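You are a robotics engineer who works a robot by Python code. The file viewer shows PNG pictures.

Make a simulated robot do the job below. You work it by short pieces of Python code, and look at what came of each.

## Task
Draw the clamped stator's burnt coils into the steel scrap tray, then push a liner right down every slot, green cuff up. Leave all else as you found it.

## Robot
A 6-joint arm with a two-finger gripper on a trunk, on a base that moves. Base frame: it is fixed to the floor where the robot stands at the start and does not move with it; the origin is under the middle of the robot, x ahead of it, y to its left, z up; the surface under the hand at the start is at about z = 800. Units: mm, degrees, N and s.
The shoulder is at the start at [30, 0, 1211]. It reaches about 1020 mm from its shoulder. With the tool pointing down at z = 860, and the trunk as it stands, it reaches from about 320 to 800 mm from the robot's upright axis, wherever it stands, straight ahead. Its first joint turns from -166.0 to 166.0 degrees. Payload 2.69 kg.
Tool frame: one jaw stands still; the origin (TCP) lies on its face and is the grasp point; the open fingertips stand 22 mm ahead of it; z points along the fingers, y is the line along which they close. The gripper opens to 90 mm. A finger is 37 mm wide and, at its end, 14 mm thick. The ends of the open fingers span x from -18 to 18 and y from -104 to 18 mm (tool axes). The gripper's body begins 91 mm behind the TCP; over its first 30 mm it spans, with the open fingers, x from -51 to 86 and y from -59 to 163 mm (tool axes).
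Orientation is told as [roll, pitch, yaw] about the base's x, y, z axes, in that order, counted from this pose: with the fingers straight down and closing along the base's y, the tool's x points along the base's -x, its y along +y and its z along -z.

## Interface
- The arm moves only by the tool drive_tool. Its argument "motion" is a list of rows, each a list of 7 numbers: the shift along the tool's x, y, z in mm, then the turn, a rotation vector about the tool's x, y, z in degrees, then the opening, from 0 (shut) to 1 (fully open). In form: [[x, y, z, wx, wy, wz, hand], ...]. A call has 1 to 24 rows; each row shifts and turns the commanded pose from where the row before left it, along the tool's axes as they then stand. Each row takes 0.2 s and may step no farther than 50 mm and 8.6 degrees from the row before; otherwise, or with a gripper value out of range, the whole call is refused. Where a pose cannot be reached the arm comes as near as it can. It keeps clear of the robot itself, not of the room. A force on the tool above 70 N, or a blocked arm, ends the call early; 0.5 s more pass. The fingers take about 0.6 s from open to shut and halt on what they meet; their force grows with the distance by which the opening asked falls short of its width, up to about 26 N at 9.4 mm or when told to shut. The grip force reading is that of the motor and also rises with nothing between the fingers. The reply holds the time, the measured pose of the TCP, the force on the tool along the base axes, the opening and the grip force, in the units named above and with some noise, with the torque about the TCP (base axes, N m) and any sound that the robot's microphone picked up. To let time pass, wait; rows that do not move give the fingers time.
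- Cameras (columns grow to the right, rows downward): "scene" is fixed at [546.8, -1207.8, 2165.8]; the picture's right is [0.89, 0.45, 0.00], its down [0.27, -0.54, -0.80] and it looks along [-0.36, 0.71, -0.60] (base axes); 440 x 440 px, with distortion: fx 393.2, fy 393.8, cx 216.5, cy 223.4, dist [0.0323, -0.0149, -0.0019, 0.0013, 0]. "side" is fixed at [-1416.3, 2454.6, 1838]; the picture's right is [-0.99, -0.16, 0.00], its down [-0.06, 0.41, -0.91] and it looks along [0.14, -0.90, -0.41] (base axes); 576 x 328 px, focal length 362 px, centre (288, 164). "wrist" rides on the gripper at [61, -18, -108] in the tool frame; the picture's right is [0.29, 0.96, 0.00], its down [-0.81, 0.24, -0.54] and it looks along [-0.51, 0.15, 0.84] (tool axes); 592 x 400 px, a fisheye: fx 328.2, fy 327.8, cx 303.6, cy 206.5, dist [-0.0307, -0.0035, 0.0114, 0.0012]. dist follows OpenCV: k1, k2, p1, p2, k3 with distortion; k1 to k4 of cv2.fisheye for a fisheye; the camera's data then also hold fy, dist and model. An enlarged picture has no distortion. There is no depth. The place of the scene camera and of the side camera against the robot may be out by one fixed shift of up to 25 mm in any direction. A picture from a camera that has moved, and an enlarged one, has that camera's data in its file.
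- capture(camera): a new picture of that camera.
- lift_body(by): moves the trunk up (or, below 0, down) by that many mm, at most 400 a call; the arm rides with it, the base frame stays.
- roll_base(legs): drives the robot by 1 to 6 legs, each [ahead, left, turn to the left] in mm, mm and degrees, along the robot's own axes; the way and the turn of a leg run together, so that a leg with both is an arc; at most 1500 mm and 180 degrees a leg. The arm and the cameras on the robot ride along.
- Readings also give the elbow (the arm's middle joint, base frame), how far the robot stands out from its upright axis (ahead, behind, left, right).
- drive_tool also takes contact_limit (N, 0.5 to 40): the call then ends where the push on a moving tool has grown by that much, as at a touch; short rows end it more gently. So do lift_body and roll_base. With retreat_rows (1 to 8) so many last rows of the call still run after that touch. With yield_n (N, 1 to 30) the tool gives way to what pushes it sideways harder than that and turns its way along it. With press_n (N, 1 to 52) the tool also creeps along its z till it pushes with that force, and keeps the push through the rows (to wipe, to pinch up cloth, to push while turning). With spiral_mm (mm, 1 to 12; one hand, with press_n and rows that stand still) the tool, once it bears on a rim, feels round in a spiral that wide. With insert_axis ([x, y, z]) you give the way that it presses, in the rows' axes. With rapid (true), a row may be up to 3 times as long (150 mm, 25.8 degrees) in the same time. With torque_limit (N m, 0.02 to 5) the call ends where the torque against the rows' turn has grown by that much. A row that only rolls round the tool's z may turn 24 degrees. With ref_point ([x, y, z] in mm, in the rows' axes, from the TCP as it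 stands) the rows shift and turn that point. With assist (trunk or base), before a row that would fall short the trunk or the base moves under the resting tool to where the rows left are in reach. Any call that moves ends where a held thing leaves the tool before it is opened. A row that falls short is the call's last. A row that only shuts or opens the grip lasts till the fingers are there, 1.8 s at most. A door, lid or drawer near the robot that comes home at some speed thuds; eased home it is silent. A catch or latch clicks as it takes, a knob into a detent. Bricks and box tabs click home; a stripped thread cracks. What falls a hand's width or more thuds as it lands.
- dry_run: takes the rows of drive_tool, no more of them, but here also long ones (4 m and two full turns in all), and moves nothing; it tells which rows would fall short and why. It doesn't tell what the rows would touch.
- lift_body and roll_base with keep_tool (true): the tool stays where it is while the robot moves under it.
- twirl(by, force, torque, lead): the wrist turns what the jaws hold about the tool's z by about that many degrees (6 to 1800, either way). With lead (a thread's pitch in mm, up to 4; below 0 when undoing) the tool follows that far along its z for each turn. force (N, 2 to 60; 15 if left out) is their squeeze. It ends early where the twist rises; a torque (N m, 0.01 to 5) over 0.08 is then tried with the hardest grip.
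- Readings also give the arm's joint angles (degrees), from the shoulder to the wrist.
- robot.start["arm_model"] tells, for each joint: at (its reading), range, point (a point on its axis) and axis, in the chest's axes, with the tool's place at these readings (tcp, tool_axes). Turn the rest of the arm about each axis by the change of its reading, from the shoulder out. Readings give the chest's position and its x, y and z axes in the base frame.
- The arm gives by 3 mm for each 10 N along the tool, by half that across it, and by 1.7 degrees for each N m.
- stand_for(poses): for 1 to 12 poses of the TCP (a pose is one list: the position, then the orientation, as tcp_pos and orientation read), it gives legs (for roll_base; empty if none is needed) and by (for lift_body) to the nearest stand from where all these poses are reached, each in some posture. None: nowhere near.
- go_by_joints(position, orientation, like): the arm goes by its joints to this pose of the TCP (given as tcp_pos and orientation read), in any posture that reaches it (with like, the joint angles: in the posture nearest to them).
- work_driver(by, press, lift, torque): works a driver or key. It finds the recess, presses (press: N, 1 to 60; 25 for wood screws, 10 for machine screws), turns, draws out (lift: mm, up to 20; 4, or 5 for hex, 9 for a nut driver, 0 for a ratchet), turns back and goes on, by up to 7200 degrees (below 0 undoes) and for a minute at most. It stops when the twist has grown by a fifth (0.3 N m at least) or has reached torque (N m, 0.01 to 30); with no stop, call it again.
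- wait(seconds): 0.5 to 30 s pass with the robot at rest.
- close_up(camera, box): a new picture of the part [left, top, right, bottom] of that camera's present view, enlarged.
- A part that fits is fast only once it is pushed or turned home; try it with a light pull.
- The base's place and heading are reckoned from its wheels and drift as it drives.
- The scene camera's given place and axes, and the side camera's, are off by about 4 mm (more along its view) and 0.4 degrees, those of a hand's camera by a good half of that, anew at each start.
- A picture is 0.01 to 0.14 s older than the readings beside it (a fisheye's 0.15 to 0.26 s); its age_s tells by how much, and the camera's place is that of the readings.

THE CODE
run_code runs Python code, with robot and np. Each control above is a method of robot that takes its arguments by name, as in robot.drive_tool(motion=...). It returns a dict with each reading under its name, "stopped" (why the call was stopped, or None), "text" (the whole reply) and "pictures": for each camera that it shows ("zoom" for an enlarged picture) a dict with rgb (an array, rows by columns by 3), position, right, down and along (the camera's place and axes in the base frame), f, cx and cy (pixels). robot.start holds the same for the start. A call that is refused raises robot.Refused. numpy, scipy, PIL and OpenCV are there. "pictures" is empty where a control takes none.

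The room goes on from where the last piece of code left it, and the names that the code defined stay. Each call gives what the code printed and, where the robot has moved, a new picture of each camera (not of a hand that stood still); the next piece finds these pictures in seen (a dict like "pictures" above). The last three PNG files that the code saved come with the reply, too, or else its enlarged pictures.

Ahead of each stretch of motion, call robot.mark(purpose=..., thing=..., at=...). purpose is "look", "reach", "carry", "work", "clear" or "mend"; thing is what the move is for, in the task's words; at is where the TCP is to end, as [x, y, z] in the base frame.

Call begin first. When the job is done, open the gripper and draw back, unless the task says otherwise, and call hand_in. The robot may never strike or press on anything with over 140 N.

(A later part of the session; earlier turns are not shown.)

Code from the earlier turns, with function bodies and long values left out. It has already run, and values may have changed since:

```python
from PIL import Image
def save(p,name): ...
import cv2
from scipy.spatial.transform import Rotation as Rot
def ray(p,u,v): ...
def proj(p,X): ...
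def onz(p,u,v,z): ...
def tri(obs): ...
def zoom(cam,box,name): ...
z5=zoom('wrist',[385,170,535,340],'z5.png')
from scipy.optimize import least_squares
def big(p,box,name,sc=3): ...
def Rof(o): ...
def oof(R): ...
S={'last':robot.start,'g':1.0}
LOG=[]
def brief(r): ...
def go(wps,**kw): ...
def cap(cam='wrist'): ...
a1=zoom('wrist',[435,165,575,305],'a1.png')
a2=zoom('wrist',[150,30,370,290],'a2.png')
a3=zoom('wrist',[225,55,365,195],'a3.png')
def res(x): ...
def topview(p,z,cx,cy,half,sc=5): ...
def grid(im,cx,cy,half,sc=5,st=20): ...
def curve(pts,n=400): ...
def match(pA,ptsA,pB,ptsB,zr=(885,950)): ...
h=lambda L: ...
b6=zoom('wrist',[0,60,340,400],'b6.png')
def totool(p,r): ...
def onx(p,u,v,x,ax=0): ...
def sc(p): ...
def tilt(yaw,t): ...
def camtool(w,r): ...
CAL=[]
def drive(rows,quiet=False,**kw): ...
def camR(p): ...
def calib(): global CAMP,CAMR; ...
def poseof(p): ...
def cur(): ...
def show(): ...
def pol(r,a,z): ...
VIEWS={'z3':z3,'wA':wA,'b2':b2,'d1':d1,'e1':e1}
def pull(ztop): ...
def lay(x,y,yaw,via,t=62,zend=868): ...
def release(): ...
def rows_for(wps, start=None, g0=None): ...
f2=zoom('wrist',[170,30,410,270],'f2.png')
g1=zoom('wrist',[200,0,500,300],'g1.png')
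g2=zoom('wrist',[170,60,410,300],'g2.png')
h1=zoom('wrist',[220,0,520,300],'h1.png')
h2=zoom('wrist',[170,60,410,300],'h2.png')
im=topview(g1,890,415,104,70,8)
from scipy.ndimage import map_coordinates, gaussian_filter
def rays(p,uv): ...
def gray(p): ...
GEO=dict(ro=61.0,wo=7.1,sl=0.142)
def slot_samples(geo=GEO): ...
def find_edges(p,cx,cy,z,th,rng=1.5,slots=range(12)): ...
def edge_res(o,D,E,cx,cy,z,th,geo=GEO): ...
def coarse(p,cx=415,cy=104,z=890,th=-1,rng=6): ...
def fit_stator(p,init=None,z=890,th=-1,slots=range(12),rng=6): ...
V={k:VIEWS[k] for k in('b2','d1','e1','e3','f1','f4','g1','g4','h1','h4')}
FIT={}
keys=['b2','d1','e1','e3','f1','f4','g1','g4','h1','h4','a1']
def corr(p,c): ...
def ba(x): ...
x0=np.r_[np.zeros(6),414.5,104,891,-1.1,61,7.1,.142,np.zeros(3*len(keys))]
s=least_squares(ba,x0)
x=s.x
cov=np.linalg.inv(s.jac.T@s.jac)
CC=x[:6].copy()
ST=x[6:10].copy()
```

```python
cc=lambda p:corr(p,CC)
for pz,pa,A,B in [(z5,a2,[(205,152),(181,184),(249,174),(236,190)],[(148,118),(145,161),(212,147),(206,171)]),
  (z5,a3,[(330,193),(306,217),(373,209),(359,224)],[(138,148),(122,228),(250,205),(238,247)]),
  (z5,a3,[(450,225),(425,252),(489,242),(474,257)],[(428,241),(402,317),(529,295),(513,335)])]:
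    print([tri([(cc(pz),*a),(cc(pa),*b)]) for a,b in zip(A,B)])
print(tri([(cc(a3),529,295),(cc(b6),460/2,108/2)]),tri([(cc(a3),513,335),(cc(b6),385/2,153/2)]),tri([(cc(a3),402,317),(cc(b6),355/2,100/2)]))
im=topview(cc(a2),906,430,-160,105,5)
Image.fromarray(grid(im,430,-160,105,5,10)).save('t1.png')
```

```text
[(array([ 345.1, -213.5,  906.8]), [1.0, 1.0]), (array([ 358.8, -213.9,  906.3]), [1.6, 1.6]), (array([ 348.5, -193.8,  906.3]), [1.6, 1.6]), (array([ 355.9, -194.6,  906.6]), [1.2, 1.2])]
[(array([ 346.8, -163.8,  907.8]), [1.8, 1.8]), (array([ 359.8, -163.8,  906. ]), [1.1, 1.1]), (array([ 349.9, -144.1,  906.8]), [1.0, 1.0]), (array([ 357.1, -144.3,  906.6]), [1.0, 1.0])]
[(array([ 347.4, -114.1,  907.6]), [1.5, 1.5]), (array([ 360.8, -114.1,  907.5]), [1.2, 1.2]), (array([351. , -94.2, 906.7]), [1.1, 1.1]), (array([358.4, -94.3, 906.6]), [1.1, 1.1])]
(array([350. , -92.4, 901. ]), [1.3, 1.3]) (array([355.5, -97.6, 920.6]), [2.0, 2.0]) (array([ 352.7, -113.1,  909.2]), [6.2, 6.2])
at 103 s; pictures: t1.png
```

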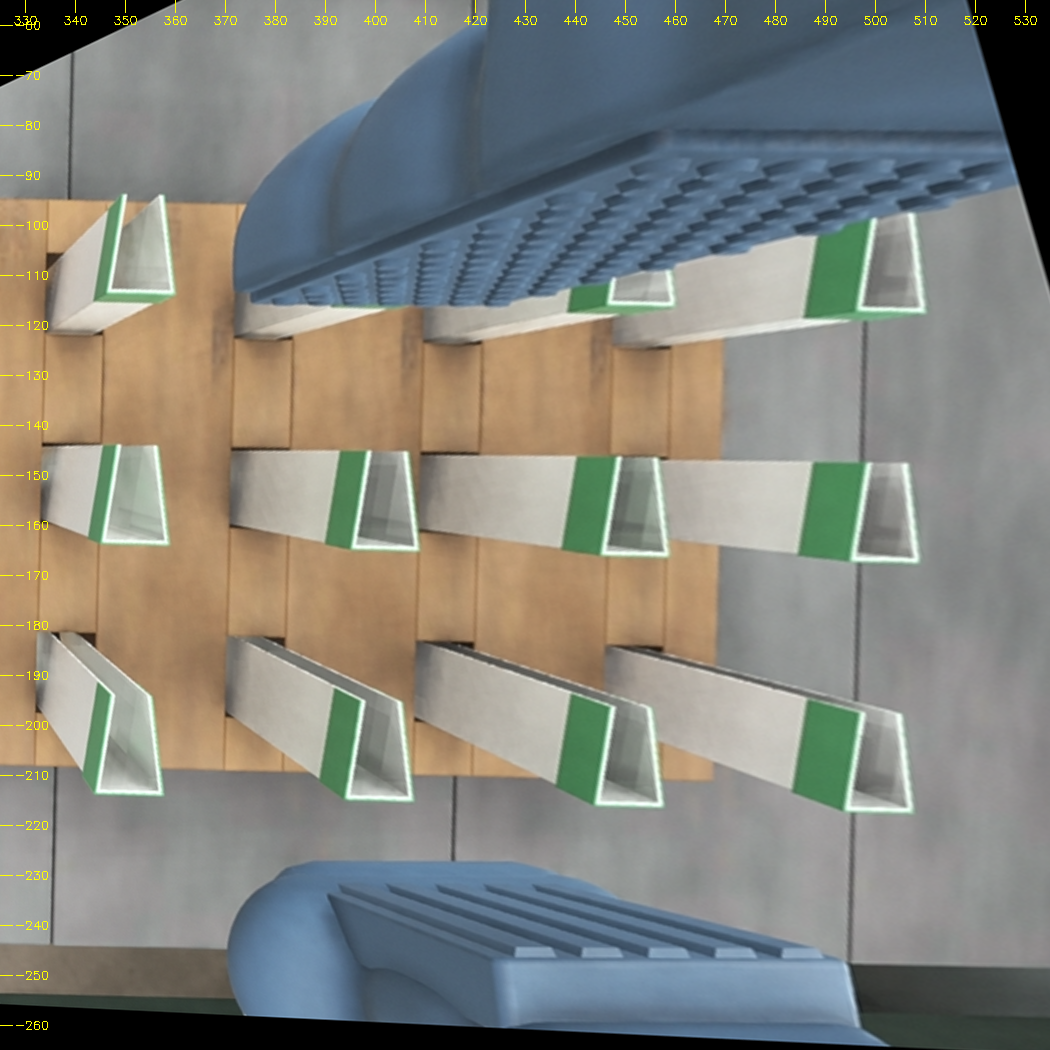

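```python
def rackpos(row,col):
    a=np.radians(-1.4); ex=np.array([np.cos(a),np.sin(a)]); ey=np.array([-np.sin(a),np.cos(a)])
    return np.array([353.5,-94.2])+50*col*ex-50*row*ey
p0=rackpos(2,1); print(p0)
robot.mark(purpose='reach',thing='liner',at=[p0[0],p0[1]+3,942])
rows=rows_for([([465,270,980],tilt(-10,25),0.35),([440,80,990],tilt(-3,0),0.35),([405,-165,965],[0,0,-1.4],0.35),([p0[0],p0[1]+3,942],[0,0,-1.4],0.35,13)])
rows+=[[0,0,0,0,0,0,0.35]]
print(len(rows), robot.dry_run(motion=rows[:24])['text'])
r=drive(rows);show()
i1=zoom('wrist',[220,40,380,200],'i1.png')
Image.fromarray(grid(topview(cc(i1),906.5,p0[0],p0[1]-10,25,16),p0[0],p0[1]-10,25,16,5)).save('t1.png')
```

```text
[ 401.04185667 -195.39175789]
18 every row is in reach
t 107.5 pos [405.9, -193.2, 942.4] ori [0.3, 0.3, -0.9] F [-0.2, 0.0, 0.5] T [0.02, 0.01, 0.01] w 30.9 gf 0.0 stop None
    joint angles: [27.3, 34.4, 0.0, 126.9, 0.1, 18.9, -26.5] | joints allow a turn about the tool's z of: [200.0, -140.0]
   est [ 405.2 -191.7  942.7] [ 0.15  0.35 -0.87]
at 108 s; pictures: scene, wrist, side, i1.png, t1.png
```

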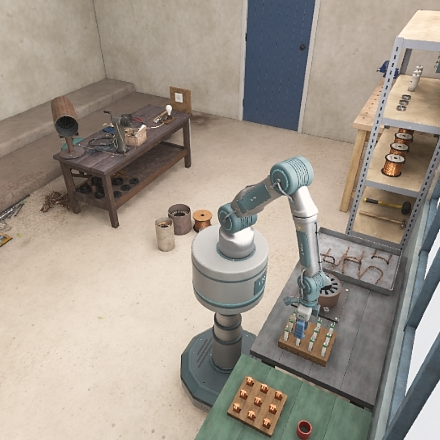

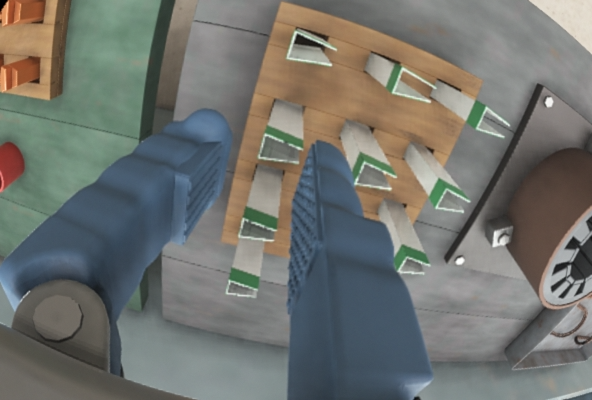

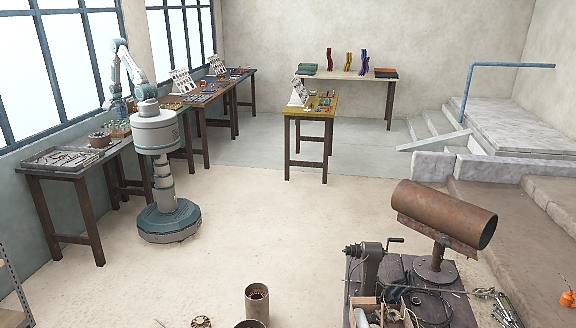

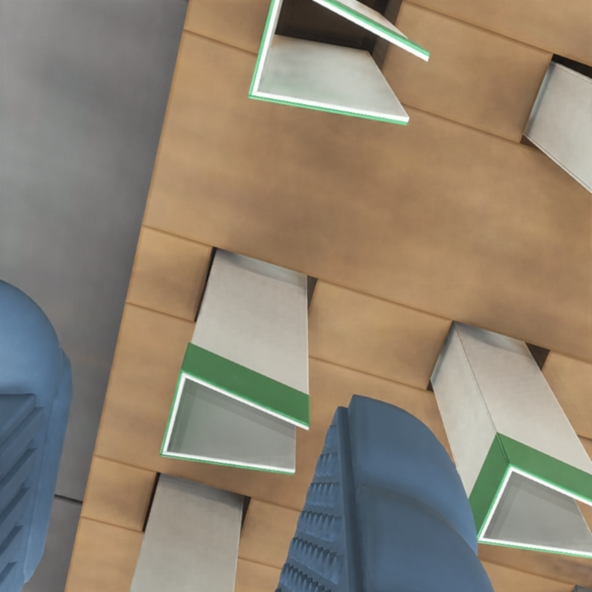

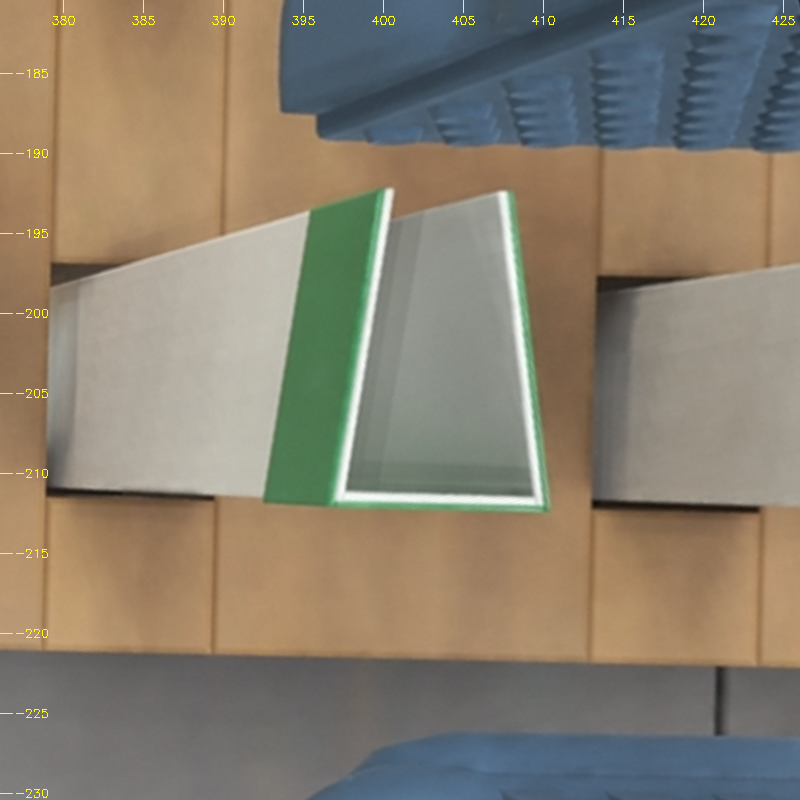

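```python
i2=zoom('wrist',[210,10,520,320],'i2.png')
Image.fromarray(grid(topview(cc(i2),906.5,430,-155,95,6),430,-155,95,6,10)).save('t1.png')
print(S['last']['robot x, y, heading'],S['last']['chest position'],S['last']['chest axes'])
for l in LOG[::4]: print(l['clock'],l['robot x, y, heading'],l['chest position'],l['chest axes'][2])
# filter for the commanded pose
class Cmd:
    def __init__(s,P,R): s.P=P.copy(); s.R=R.copy(); s.C=np.diag([1.]*3+[np.radians(.25)**2]*3)
    def step(s,rows):
        P0=s.P.copy()
        for w in rows:
            s.P=s.P+s.R@np.array(w[:3]); s.R=s.R@Rot.from_rotvec(np.radians(w[3:6])).as_matrix()
        d=s.P-P0; F=np.eye(6); F[:3,3:]=-np.array([[0,-d[2],d[1]],[d[2],0,-d[0]],[-d[1],d[0],0]])
        s.C=F@s.C@F.T+np.diag([.01]*3+[np.radians(.005)**2]*3)
    def meas(s,P,R,sp=1.2,sr=.25):
        y=np.r_[P-s.P,Rot.from_matrix(R@s.R.T).as_rotvec()]; N=np.diag([sp**2]*3+[np.radians(sr)**2]*3)
        K=s.C@np.linalg.inv(s.C+N); x=K@y; s.P=s.P+x[:3]; s.R=Rot.from_rotvec(x[3:]).as_matrix()@s.R; s.C=(np.eye(6)-K)@s.C
        return np.r_[y[:3],np.degrees(y[3:])]
import re
def upd(K,pw,r,rows,kw):
    P,R=poseof(pw); st=r['stopped']
    special=any(k in kw for k in('press_n','yield_n','spiral_mm'))
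    if special or (st and "row's line" not in st): K.__init__(P,R); return np.zeros(6)
    if st:
        n=int(re.search(r'row (\d+)',st).group(1)); K.step(rows[:n-1]); w=np.array(rows[n-1][:6]); d=K.R@w[:3]
        if np.linalg.norm(d)>0:
            f=(P-K.P)@d/(d@d); K.step([np.r_[w[:3]*f,w[3:]*np.clip(f,0,1)]]); u=d/np.linalg.norm(d); K.C[:3,:3]+=4*np.outer(u,u)
    else: K.step(rows)
    F=np.linalg.norm(r['ft_force'])
    return K.meas(P,R,sp=1.2+0.3*max(F-2,0),sr=.25+0.1*max(F-2,0))
K=Cmd(*poseof(CAL[0][0]))
for pw,r_,rows_,kw in CAL[1:]:
    print(r_['clock'],upd(K,pw,r_,rows_,kw).round(2),len(rows_),kw,(r_['stopped'] or '')[:20])
print(K.P,oof(K.R))
```

```text
[1.1, 0.3, 0.2] [4.4, -1.2, 1210.7] [[1.0, 0.0, -0.0026], [0.0, 1.0, 0.0011], [0.0026, -0.0011, 1.0]]
2.3 [1.1, 0.3, 0.2] [2.7, -0.8, 1210.1] [0.0021, -0.0007, 1.0]
10.1 [1.1, 0.3, 0.2] [3.3, 1.5, 1210.9] [0.0026, 0.0005, 1.0]
19.0 [1.1, 0.3, 0.2] [4.3, 2.9, 1209.0] [0.0036, 0.0026, 1.0]
27.5 [1.1, 0.3, 0.2] [3.7, 0.4, 1211.2] [0.0025, 0.0009, 1.0]
36.5 [1.1, 0.3, 0.2] [3.8, 2.0, 1210.1] [0.0034, 0.0015, 1.0]
44.7 [1.1, 0.3, 0.2] [3.4, 1.0, 1211.1] [0.0028, 0.0006, 1.0]
53.7 [1.1, 0.3, 0.2] [3.5, 1.1, 1209.9] [0.003, 0.0015, 1.0]
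61.1 [1.1, 0.3, 0.2] [4.0, 1.1, 1209.5] [0.0027, 0.001, 1.0]
68.2 [1.1, 0.3, 0.2] [4.9, 2.0, 1210.5] [0.0038, 0.0014, 1.0]
75.2 [1.1, 0.3, 0.2] [3.5, 1.2, 1211.0] [0.0026, 0.0005, 1.0]
82.6 [1.1, 0.3, 0.2] [4.2, 1.4, 1210.6] [0.0036, 0.0018, 1.0]
92.9 [1.1, 0.3, 0.2] [3.0, 1.8, 1210.4] [0.0026, 0.0007, 1.0]
101.1 [1.1, 0.3, 0.2] [4.3, 0.6, 1210.4] [0.0031, 0.0014, 1.0]
20.5 [ 0.35  1.61  0.4  -0.03  0.03 -0.1 ] 2 {} 
23.2 [-0.89 -1.18 -0.3   0.13 -0.25 -0.27] 11 {} 
25.4 [-0.78 -1.15  0.01  0.33 -0.04 -0.02] 7 {'contact_limit': 6} stopped in row 6: th
27.5 [-1.34  0.01  1.02  0.02  0.05 -0.06] 5 {'contact_limit': 5} 
28.5 [-1.03 -0.01 -1.25 -0.03  0.18 -0.03] 2 {} 
31.4 [ 0.58 -0.14  1.25 -0.02  0.17 -0.02] 12 {} 
34.3 [ 2.61  1.78  3.03 -0.   -0.12 -0.12] 12 {} 
36.5 [-0.99  0.27  1.04 -0.11  0.04  0.02] 8 {'contact_limit': 3} 
38.2 [ 0.68 -0.37  1.89 -0.17  0.01 -0.21] 4 {} 
41.4 [-0.47 -0.63 -0.1   0.03  0.15  0.08] 13 {} 
43.5 [ 1.66  0.4  -0.88  0.17  0.31 -0.14] 7 {'contact_limit': 5} 
44.7 [ 0.7  -0.54 -0.88 -0.02  0.14 -0.63] 3 {} 
47.3 [ 0.77 -0.81  0.14 -0.13  0.01 -0.18] 11 {} 
50.5 [ 0.98 -0.16  1.25 -0.34 -0.02 -0.07] 13 {} 
52.0 [-0.92  2.41  1.04  0.1  -0.17  0.11] 6 {'contact_limit': 3} 
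53.7 [ 0.84 -0.12  0.72 -0.15 -0.22 -0.16] 4 {} 
56.7 [ 1.15  1.35 -1.64 -0.04 -0.09 -0.  ] 10 {} 
58.9 [ 0.45  0.78 -0.81  0.03  0.06  0.04] 7 {'contact_limit': 5} 
59.8 [ 0.25  0.95 -0.32 -0.04  0.03  0.  ] 1 {} 
61.1 [-0.11 -0.15 -0.92  0.17  0.16  0.06] 5 {'contact_limit': 40} 
62.6 [ 0.3   0.05 -0.83  0.19  0.03  0.07] 5 {} 
65.0 [-0.33  0.12  3.12 -0.15 -0.23  0.23] 10 {} 
66.5 [-0.75  1.75  1.52  0.03  0.05 -0.18] 6 {'contact_limit': 3} 
68.2 [-0.95 -0.39 -0.28 -0.12 -0.01 -0.15] 4 {} 
71.3 [ 0.63  1.15 -0.36  0.18 -0.05  0.05] 13 {} 
73.1 [-0.59  0.21 -0.01  0.05  0.18  0.21] 7 {'contact_limit': 5} stopped in row 5: th
74.5 [-0.9  -1.    0.32 -0.06  0.35  0.35] 5 {'contact_limit': 5} 
75.2 [-0.89  0.41 -0.21  0.03  0.27  0.  ] 2 {} 
76.7 [-0.4  -0.58 -1.06 -0.03  0.13  0.12] 5 {'contact_limit': 40} 
78.4 [-0.55 -0.46 -1.85  0.08  0.19  0.02] 6 {} 
81.0 [ 0.3  -0.4   3.62  0.    0.06 -0.  ] 10 {} 
82.6 [-1.48 -0.62  0.15 -0.06  0.22 -0.03] 6 {'contact_limit': 3} 
84.4 [-2.32 -0.9   1.71 -0.23  0.18 -0.14] 4 {} 
89.4 [-0.6  -0.65 -1.21  0.18 -0.05 -0.04] 22 {} 
91.5 [ 1.78  0.12  0.31 -0.2  -0.02  0.15] 7 {'contact_limit': 5} 
92.9 [-0.02  0.59 -0.83 -0.08 -0.03  0.09] 3 {} 
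95.6 [ 2.07  0.5  -0.83 -0.09  0.07  0.12] 11 {} 
98.4 [-0.33 -0.23  4.38 -0.04 -0.1  -0.08] 11 {} 
99.3 [0. 0. 0. 0. 0. 0.] 7 {'contact_limit': 3} stopped in row 2: th
101.1 [ 0.69  0.77  1.45  0.02  0.12 -0.02] 6 {'contact_limit': 4} stopped in row 5: th
103.1 [-1.33 -1.03  0.44 -0.07 -0.21 -0.07] 4 {} 
107.5 [2.86 0.2  1.23 0.1  0.21 0.49] 18 {} 
[ 404.41185456 -192.00018935  942.10607919] [ 0.00970088  0.20220338 -1.16551979]
at 108 s; pictures: i2.png, t1.png
```

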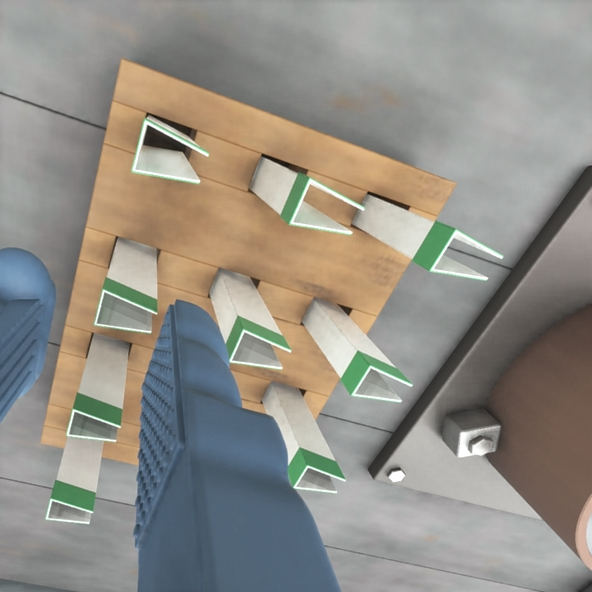

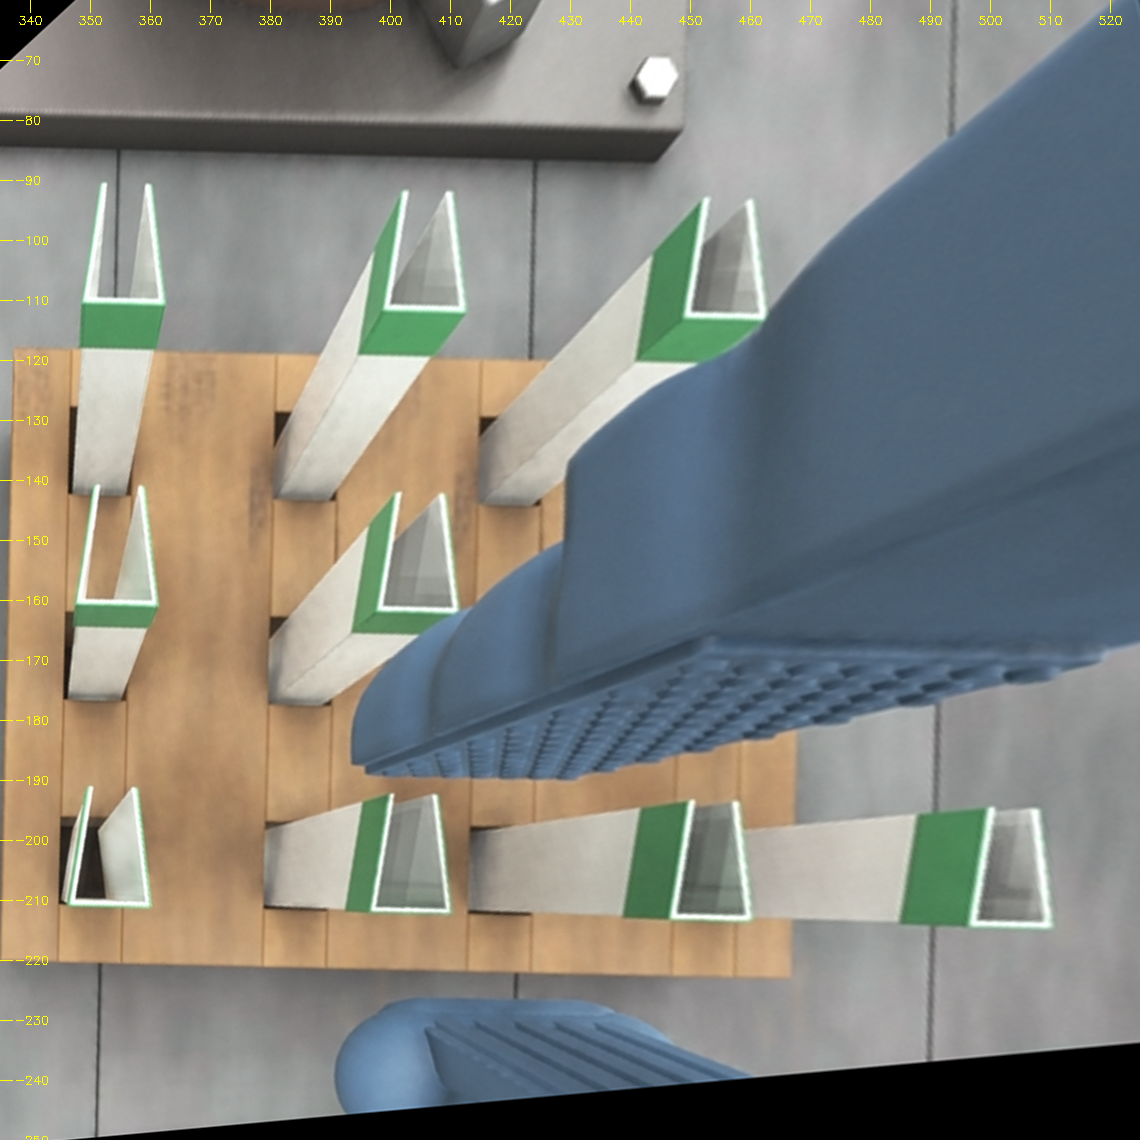

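```python
_drive2=drive
def drive(rows,quiet=False,**kw):
    for i in range(0,len(rows),24):
        part=rows[i:i+24]; r=_drive2(part,quiet=True,**kw); S['inn']=upd(K,*CAL[-1])
        if r['stopped']: break
    if not quiet:
        P,R=cur(); ex=' | '.join(l for l in r['text'].split('\n') if l.startswith(('heard','mean')) or not any(l.startswith(k) for k in('clock','tcp_pos','orientation','ft_','grip_w','grasp_f','elbow','trunk t','robot x','stands out','chest','joint')))
        print('t',r['clock'],'at',P.round(1),oof(R).round(2),'cmd',K.P.round(1),oof(K.R).round(2),'F',r['ft_force'],'T',r['ft_torque'],'w',r['grip_width'],'gf',r['grasp_force'],'j6',r['joint angles'][6],ex)
    return r
def plan(wps): return rows_for(wps,start=(K.P.copy(),K.R.copy()))
def go(wps,**kw): return drive(plan(wps),**kw)
def still(n=1): return [[0,0,0,0,0,0,S['g']]]*n
def rackpos(row,col):
    a=np.radians(-1.3); ex=np.array([np.cos(a),np.sin(a)]); ey=np.array([-np.sin(a),np.cos(a)])
    return np.array([404.0,-192.3])+50*(col-1)*ex-50*(row-2)*ey
p0=rackpos(2,1)
robot.mark(purpose='reach',thing='liner',at=[p0[0],p0[1]+2.5,904])
r=go([([p0[0],p0[1]+2.5,932],[0,0,-1.3],0.35,10),([p0[0],p0[1]+2.5,904],[0,0,-1.3],0.35,5)],contact_limit=3)
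i3=zoom('wrist',[190,80,370,260],'i3.png')
i4=zoom('side',[100,105,140,135],'i4.png')
```

```text
t 109.6 at [ 404.7 -191.1  902.8] [ 0.18  0.27 -0.95] cmd [ 404.5 -190.1  903.5] [ 0.05  0.05 -1.24] F [-0.2, 0.2, 0.4] T [0.02, -0.01, -0.04] w 30.9 gf 0.1 j6 -26.2
at 110 s; pictures: scene, wrist, side, i3.png, i4.png
```

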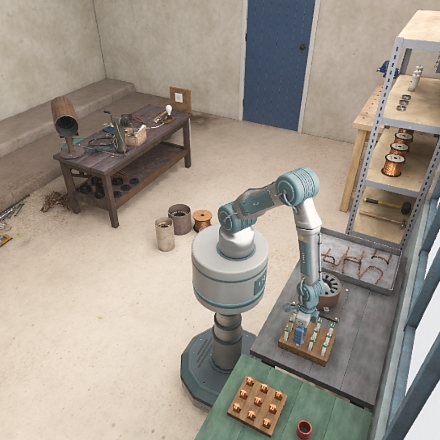

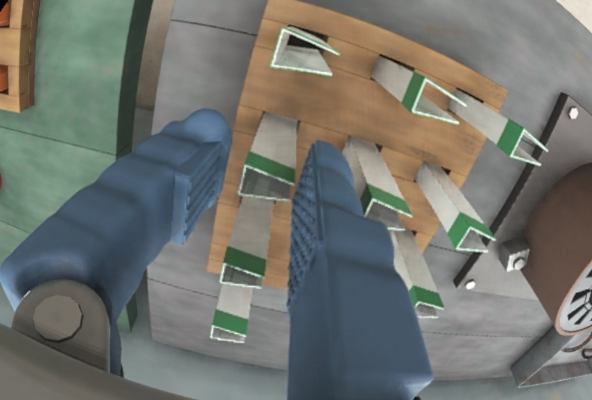

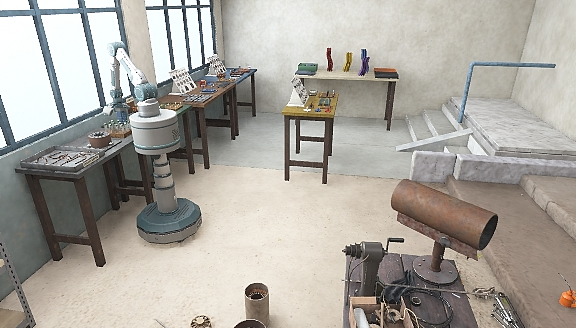

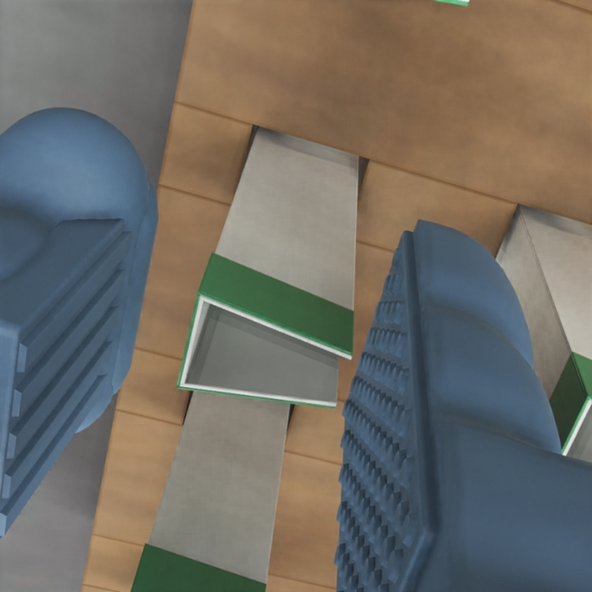

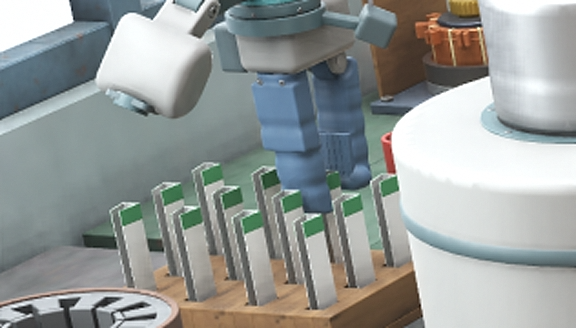

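```python
def tf(p):
    P,R=poseof(p); q=cc(p); t=dict(q); t['position']=R.T@(q['position']-P)
    for k in('right','down','along'): t[k]=R.T@q[k]
    return t
t=tf(i3); print(t['position'])
for q in[(199,295),(177,388),(352,359),(336,406)]: print(onx(t,*q,-4.2,2))
print('cuff lower',[onx(t,*q,x_,0) for q,x_ in[((213,254),6.7),((354,312),3.8)]])
print('pad tip corner',[onx(t,403,234,z,2) for z in(20,22)],'finger',[onx(t,418,221,z,2) for z in(20,22)])
print('pad near edge',[onx(t,*q,15,0) for q in[(403,234),(410,380),(420,530)]])
print('pad far edge',[onx(t,*q,-15,0) for q in[(347,405),(341,480),(337,560)]])
```

```text
[  62.17678561  -18.23130048 -108.95078003]
[  9.5 -23.8  -4.2]
[ -3.7 -24.1  -4.2]
[ 6.3 -4.4 -4.2]
[-0.7 -4.5 -4.2]
cuff lower [array([  6.7, -24.2,  14.2]), array([ 3.8, -3.8, 14.1])]
pad tip corner [array([14.4,  0.2, 20. ]), array([13.7,  0.5, 22. ])] finger [array([16.8,  1.6, 20. ]), array([16.1,  1.9, 22. ])]
pad near edge [array([15. , -0. , 18.4]), array([ 15. ,  -0.4, -21.7]), array([ 15. ,  -0.4, -46.1])]
pad far edge [array([-15. ,   0.3,  20.8]), array([-15. ,  -0.1,   0.9]), array([-15. ,  -0.1, -16. ])]
at 110 s; pictures: none, as the robot has not moved
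```

```python
import time
time.sleep(0.8)
i5=zoom('wrist',[190,80,370,260],'i5.png')
print(i5['position'],i3['position'],i5['age_s'],i3['age_s'])
a=np.asarray(i3['rgb'],np.float32).mean(2)[100:330,150:380];b=np.asarray(i5['rgb'],np.float32).mean(2)[100:330,150:380]
print(cv2.phaseCorrelate(a,b))
```

```text
[ 344.6 -209.5 1011.8] [ 344.6 -209.5 1011.8] 0.16 0.16
((-0.00813457696658304, 0.014829390369172302), 0.9733148193359376)
at 110 s; pictures: i5.png
```

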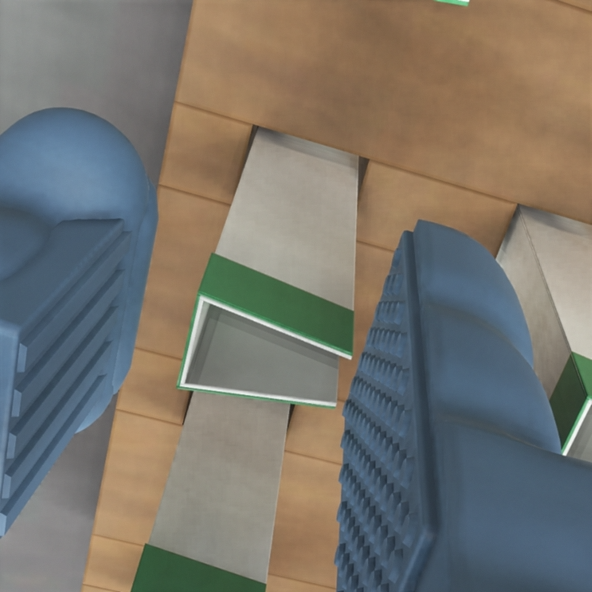

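```python
r=drive([[1.2,-2,0,0,0,0,0.35],[1.2,-2,0,0,0,0,0.35],[0,0,0,0,0,0,0.15],[0,0,0,0,0,0,0.15]])
i3=zoom('wrist',[190,80,370,260],'i3.png')
i4=zoom('scene',[285,305,325,345],'i4.png')
```

```text
t 111.3 at [ 402.6 -194.9  903.6] [ 0.09  0.2  -1.22] cmd [ 402.1 -194.2  903.5] [ 0.06  0.07 -1.23] F [0.5, -0.3, 0.2] T [0.0, 0.01, 0.01] w 18.7 gf 15.4 j6 -26.1 mean force: [0.1, 0.16, 0.74]
at 111 s; pictures: scene, wrist, side, i3.png, i4.png
```

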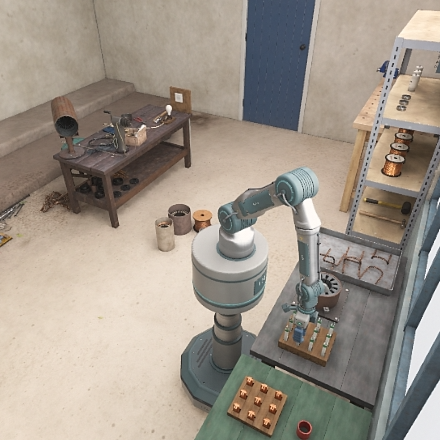

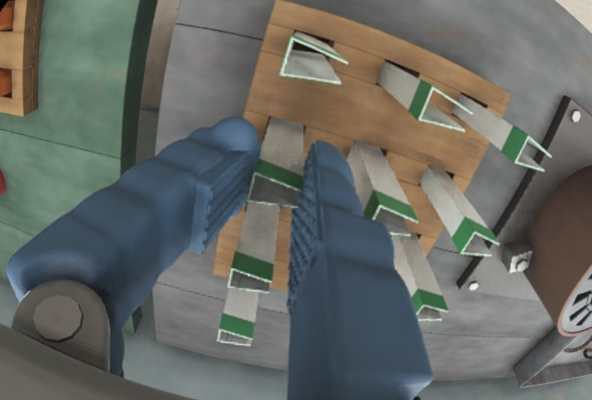

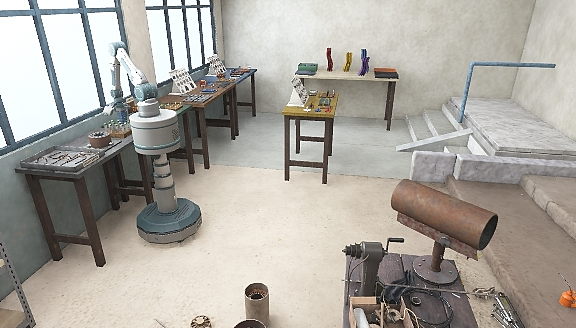

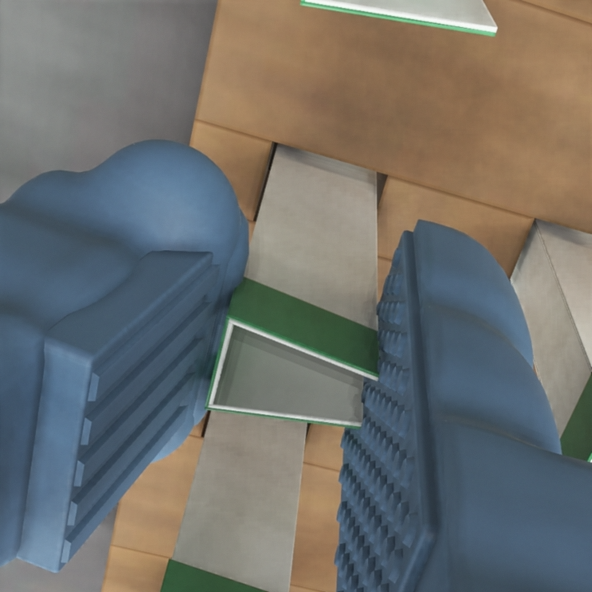

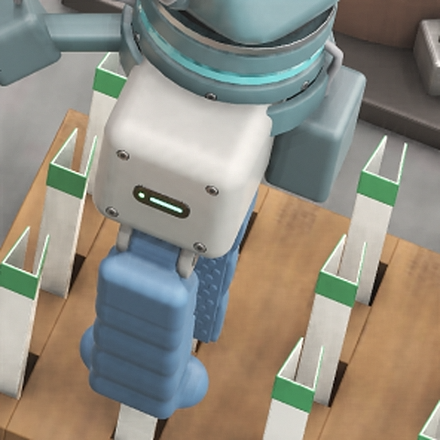

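```python
t=tf(i3)
for q in[(229,318),(207,408),(379,379),(361,426)]: print(onx(t,*q,-3.4,2))
robot.mark(purpose='carry',thing='liner',at=[412,65,1005])
P=K.P.copy()
r=go([([P[0],P[1],P[2]+12],None,0.1,6),([P[0],P[1],P[2]+42],None,0.1,15),([P[0],P[1],1012],None,0.1,25)])
j1=zoom('wrist',[235,60,355,210],'j1.png')
j2=zoom('scene',[285,285,325,335],'j2.png')
j3=zoom('side',[100,95,140,130],'j3.png')
```

```text
[  7.1 -19.9  -3.4]
[ -6.  -19.9  -3.4]
[ 4.1 -0.4 -3.4]
[-3.1 -0.6 -3.4]
t 113.2 at [ 402.8 -194.7 1010.2] [ 0.11  0.24 -1.28] cmd [ 402.3 -194.3 1011.6] [ 0.09  0.1  -1.22] F [0.5, 0.6, -0.3] T [0.04, 0.02, 0.01] w 18.7 gf 26.1 j6 -26.2
at 113 s; pictures: scene, wrist, side, j1.png, j2.png, j3.png
```

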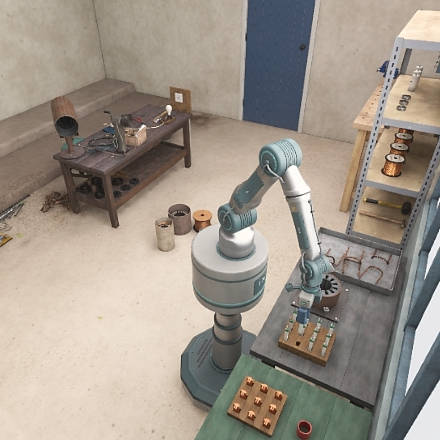

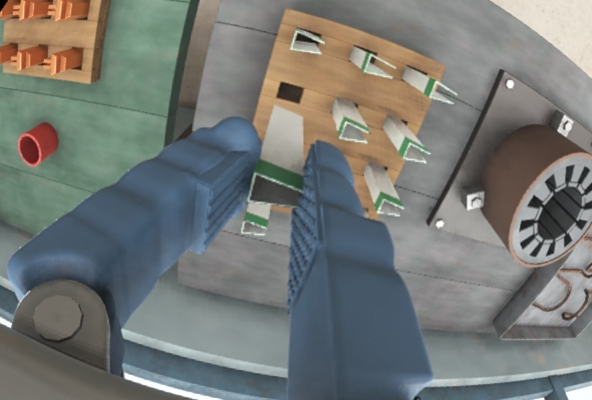

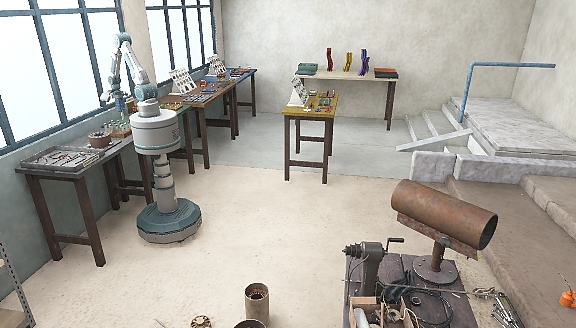

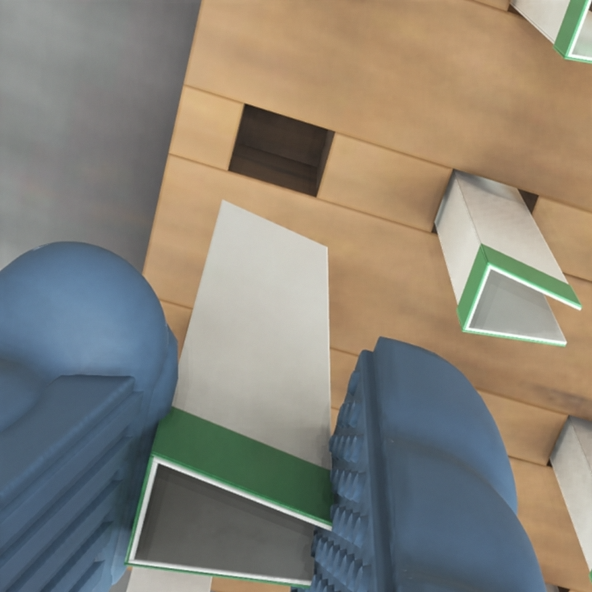

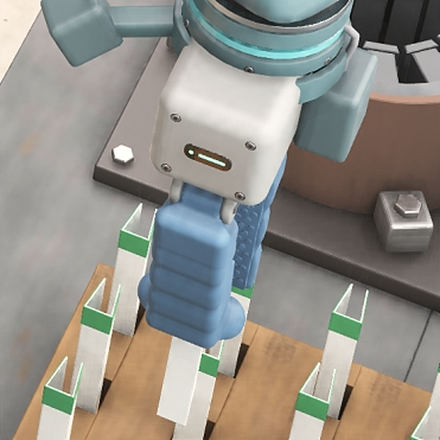

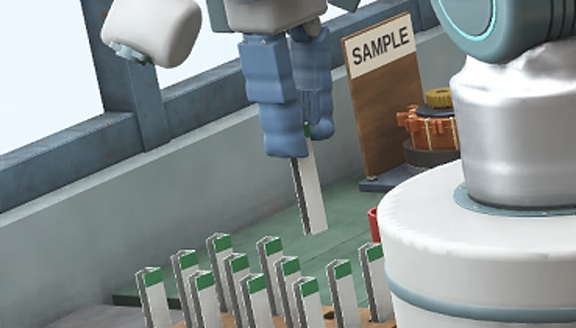

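```python
t=tf(j1)
print('top',onx(t,153,454,-3.4,2),onx(t,332,528,-3.4,2),onx(t,126,564,-3.4,2))
for z in(70,75,80,85,90): print(z,onx(t,223,200,z,2),onx(t,328,247,z,2))
# scene: length along the vertical through the top's back corner
P,R=cur()
for p,q in((sc(j2),(158,413)),(sc(j2),(187,424)),(j3,(328,230)),(j3,(304,234))):
    print(R.T@(tri([(cc(j1),223,200),(p,*q)])[0]-P))
```

```text
top [  7.2 -19.8  -3.4] [ 4.1 -0.3 -3.4] [ -6.2 -19.9  -3.4]
70 [ 13.3 -19.6  70. ] [10.9 -2.6 70. ]
75 [ 11.9 -19.6  75. ] [ 9.5 -2.1 75. ]
80 [ 10.5 -19.7  80. ] [ 8.1 -1.7 80. ]
85 [  9.2 -19.7  85. ] [ 6.6 -1.3 85. ]
90 [  7.8 -19.8  90. ] [ 5.2 -0.8 90. ]
[  4.98155495 -18.92414464  93.18982649]
[ -2.19471645 -16.47695966 100.1642379 ]
[  8.81059714 -19.39134644  84.00504787]
[ -0.69506049 -14.3846053   87.67451872]
at 113 s; pictures: none, as the robot has not moved
```

```python
SC=50.55
def slot(k,st=None):
    st=ST if st is None else st; a=np.radians(st[3]+30*k); return np.array([st[0]+SC*np.cos(a),st[1]+SC*np.sin(a),st[2]]),st[3]+30*k
def wrap(a): return (a+180)%360-180
LB=np.array([1.0,-10.2,91.6])
def tcp_for(k,gap,yaw,LB): return slot(k)[0]+[0,0,gap]-Rof([0,0,yaw])@LB
k=9; yaw=wrap(slot(k)[1]+90)
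T=tcp_for(k,5,yaw,LB); print(T,yaw)
robot.mark(purpose='carry',thing='liner',at=list(T))
r=go([(T+[0,-45,24],[0,0,yaw],None,45),(T+[0,-8,18],[0,0,yaw],None,20),(T+[0,0,10],[0,0,yaw],None,12),(T,[0,0,yaw],None,3.5)])
k1=zoom('wrist',[200,10,440,250],'k1.png')
k2=zoom('wrist',[250,70,330,150],'k2.png')
x,E,f=fit_stator(cc(k1),init=ST[:2],z=ST[2],th=ST[3],rng=4.5); print(x.round(2),len(E),np.median(abs(f)))
```

```text
[413.37442816  64.94034101 988.01803826] -1.403704867589795
t 116.5 at [413.   66.1 988.1] [ 0.06 -0.07 -1.41] cmd [413.3  65.1 988. ] [-0.   -0.01 -1.4 ] F [0.5, 0.1, 0.0] T [0.03, 0.02, -0.01] w 18.7 gf 25.5 j6 10.8 
[412.92 104.8  892.12  -1.54] 142 0.0749730183839632
at 117 s; pictures: scene, wrist, side, k1.png, k2.png
```

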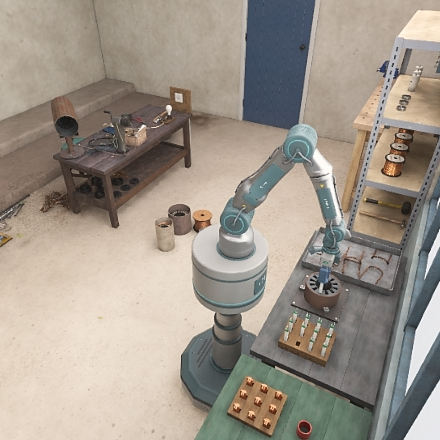

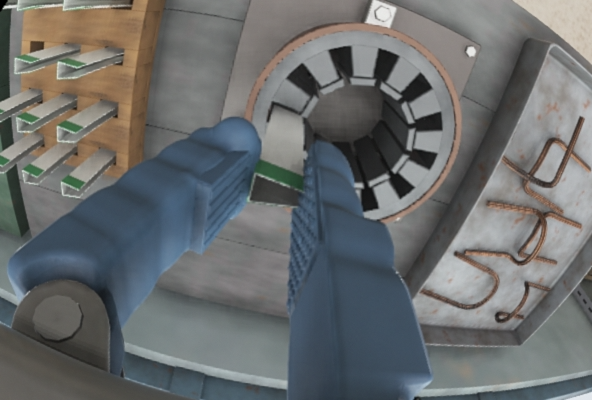

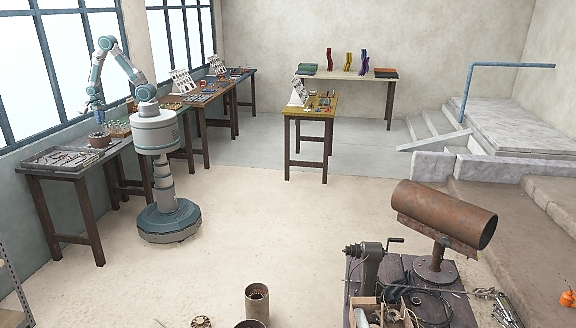

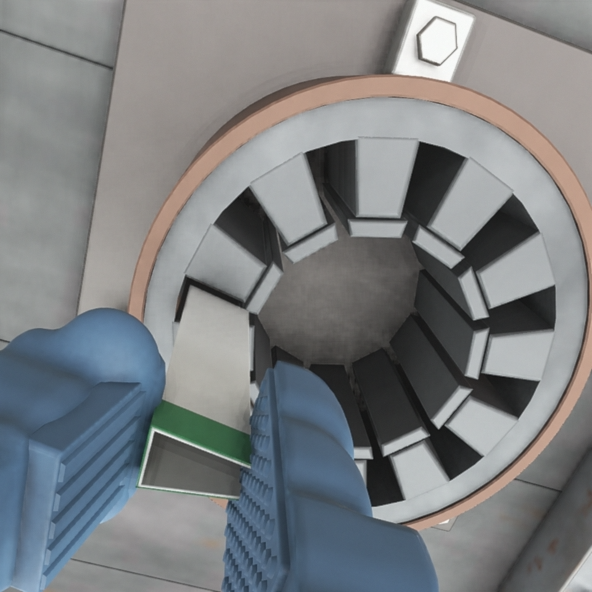

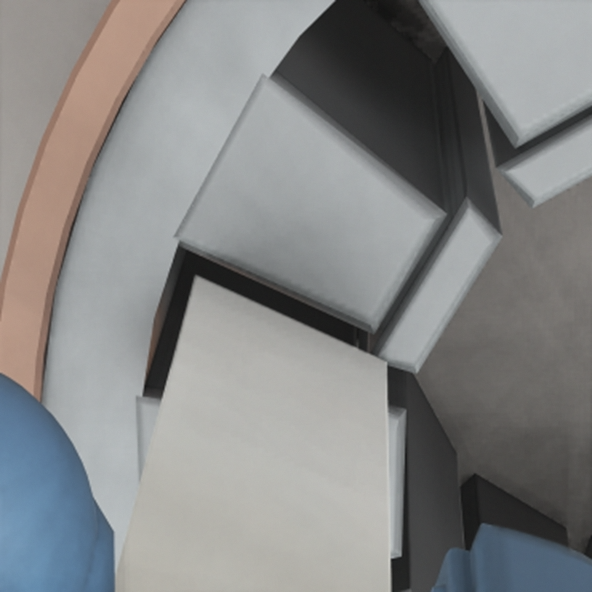

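```python
def lb_from(p,qb,qo,zb,side=1):
    # qb: pixel of the near back corner, qo: near open corner; returns centre of the lower end in the tool frame and its twist
    t=tf(p); o,d=ray(t,*qb); B=o+d*(zb-o[2])/d[2]; o,d=ray(t,*qo); O=o+d*(zb-o[2])/d[2]
    c=np.array([(B[0]-6.45+O[0]-3.55)/2,(B[1]+O[1])/2,zb])
    return c,B,O
def offset(p,st,k,LB):
    P,R=poseof(p); X=P+R@LB; Sx,a=slot(k,st); d=R.T@(Sx-X)
    return d
c,B,O=lb_from(k2,(195,275),(387,363),91.6); print(c.round(2),B.round(2),O.round(2))
print('needed shift in tool axes',offset(k1,x,9,c).round(2))
# slot-local coordinates of the corners
P,R=poseof(k1); a=np.radians(x[3]+270)
for Q in(B,O):
    X=P+R@Q; v=X[:2]-x[:2]; print('s,t,h',round(v@[np.cos(a),np.sin(a)],2),round(v@[-np.sin(a),np.cos(a)],2),round(X[2]-x[2],2))
for q in[(178,240),(372,333),(371,353),(415,372),(143,395)]:
    X=onz(cc(k2),*q,x[2]); v=X[:2]-x[:2]; print(q,round(v@[np.cos(a),np.sin(a)],2),round(v@[-np.sin(a),np.cos(a)],2))
```

```text
[  0.92 -10.33  91.6 ] [  7.32 -19.93  91.6 ] [ 4.52 -0.73 91.6 ]
needed shift in tool axes [ 0.38 -1.6   4.38]
s,t,h 58.57 -6.01 4.37
s,t,h 39.36 -3.25 4.39
(178, 240) 60.88 -7.48
(372, 333) 41.16 -4.33
(371, 353) 40.71 -2.47
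(415, 372) 36.14 -1.92
(143, 395) 60.69 7.72
at 117 s; pictures: none, as the robot has not moved
```

```python
LB=c.copy()
robot.mark(purpose='work',thing='liner',at=list(K.P+[0,0,-45]))
r=drive([[0.4,-1.6,1.4,0,0,0,0.1],[0,0,1.4,0,0,0,0.1]])
def look(k,LB,slots=range(12)):
    p=zoom('wrist',[200,10,440,250],'k1.png'); q=zoom('wrist',[250,70,330,150],'k2.png')
    x,E,f=fit_stator(cc(p),init=ST[:2],z=ST[2],th=ST[3],rng=4.5,slots=slots); d=offset(p,x,k,LB)
    print('stator',x.round(2),len(E),round(np.median(abs(f)),3),'shift',d.round(2),'yaw err',round(wrap(slot(k,x)[1]+90-oof(poseof(p)[1])[2]),2))
    return p,q,x,d
k1,k2,x,d=look(9,LB)
```

```text
t 117.1 at [413.1  63.4 986. ] [ 0.09 -0.04 -1.45] cmd [412.9  63.5 985.3] [ 0.01 -0.01 -1.41] F [-0.5, 0.2, 0.1] T [0.04, 0.03, 0.01] w 18.7 gf 26.1 j6 10.5 
stator [413.58 105.14 891.47  -1.61] 139 0.071 shift [-0.17  1.37  2.91] yaw err -0.16
at 117 s; pictures: scene, wrist, side, k1.png, k2.png
```

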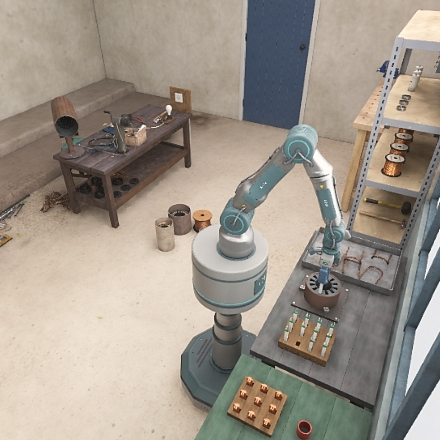

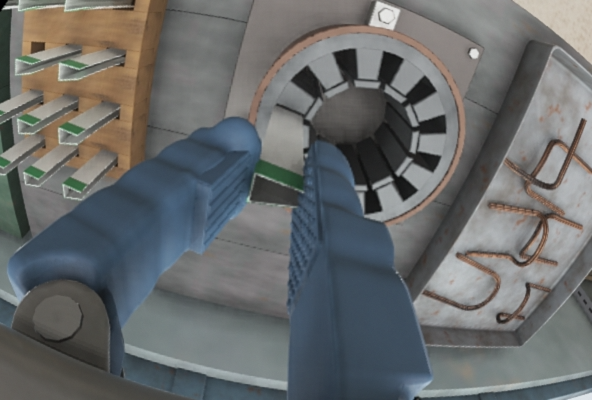

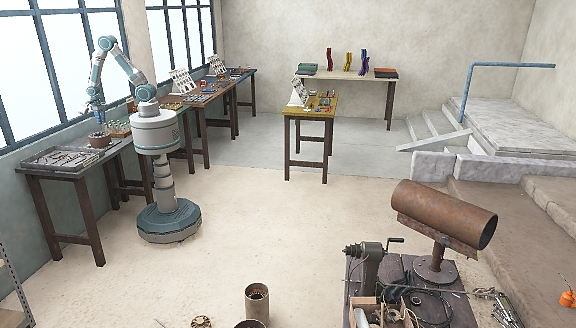

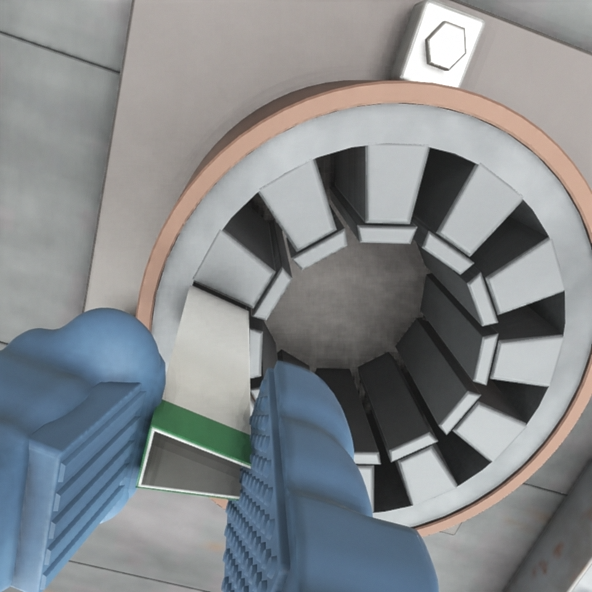

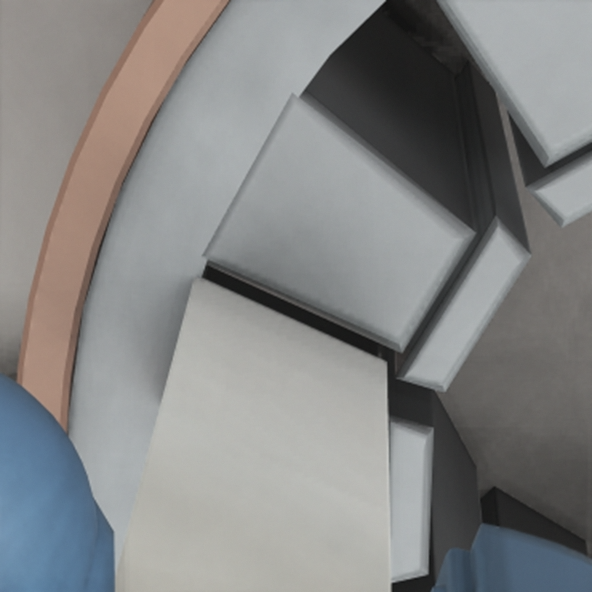

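```python
def wait(s):
    r=robot.wait(seconds=s); S['last']=r; S['w']=cap(); return r
for i in range(4):
    r=wait(0.5); print(r['clock'],r['tcp_pos'],cur()[0].round(2),r['chest position'],r['joint angles']); k1,k2,x,d=look(9,LB)
```

```text
117.6 [413.3, 64.0, 985.8] [412.87  63.52 986.08] [3.8, 1.1, 1210.2] [-9.4, 25.6, 0.0, 132.9, 0.1, 21.3, 10.6]
stator [413.7  105.35 892.73  -1.59] 140 0.08 shift [-0.51  1.53  1.74] yaw err -0.14
118.1 [413.3, 64.0, 985.8] [412.85  63.5  986.06] [3.8, 1.1, 1210.2] [-9.4, 25.6, 0.0, 132.9, 0.1, 21.3, 10.6]
stator [413.7  105.31 892.7   -1.59] 140 0.074 shift [-0.54  1.53  1.75] yaw err -0.14
118.6 [413.3, 64.0, 985.8] [412.85  63.5  986.06] [3.8, 1.1, 1210.2] [-9.4, 25.7, 0.0, 132.9, 0.1, 21.3, 10.6]
stator [413.68 105.32 892.7   -1.6 ] 140 0.083 shift [-0.53  1.53  1.75] yaw err -0.15
119.2 [413.3, 64.0, 985.8] [412.85  63.5  986.06] [3.8, 1.1, 1210.2] [-9.4, 25.7, 0.0, 132.9, 0.1, 21.3, 10.6]
stator [413.68 105.33 892.7   -1.59] 140 0.078 shift [-0.54  1.54  1.75] yaw err -0.13
at 119 s; pictures: scene, wrist, side, k1.png, k2.png
```

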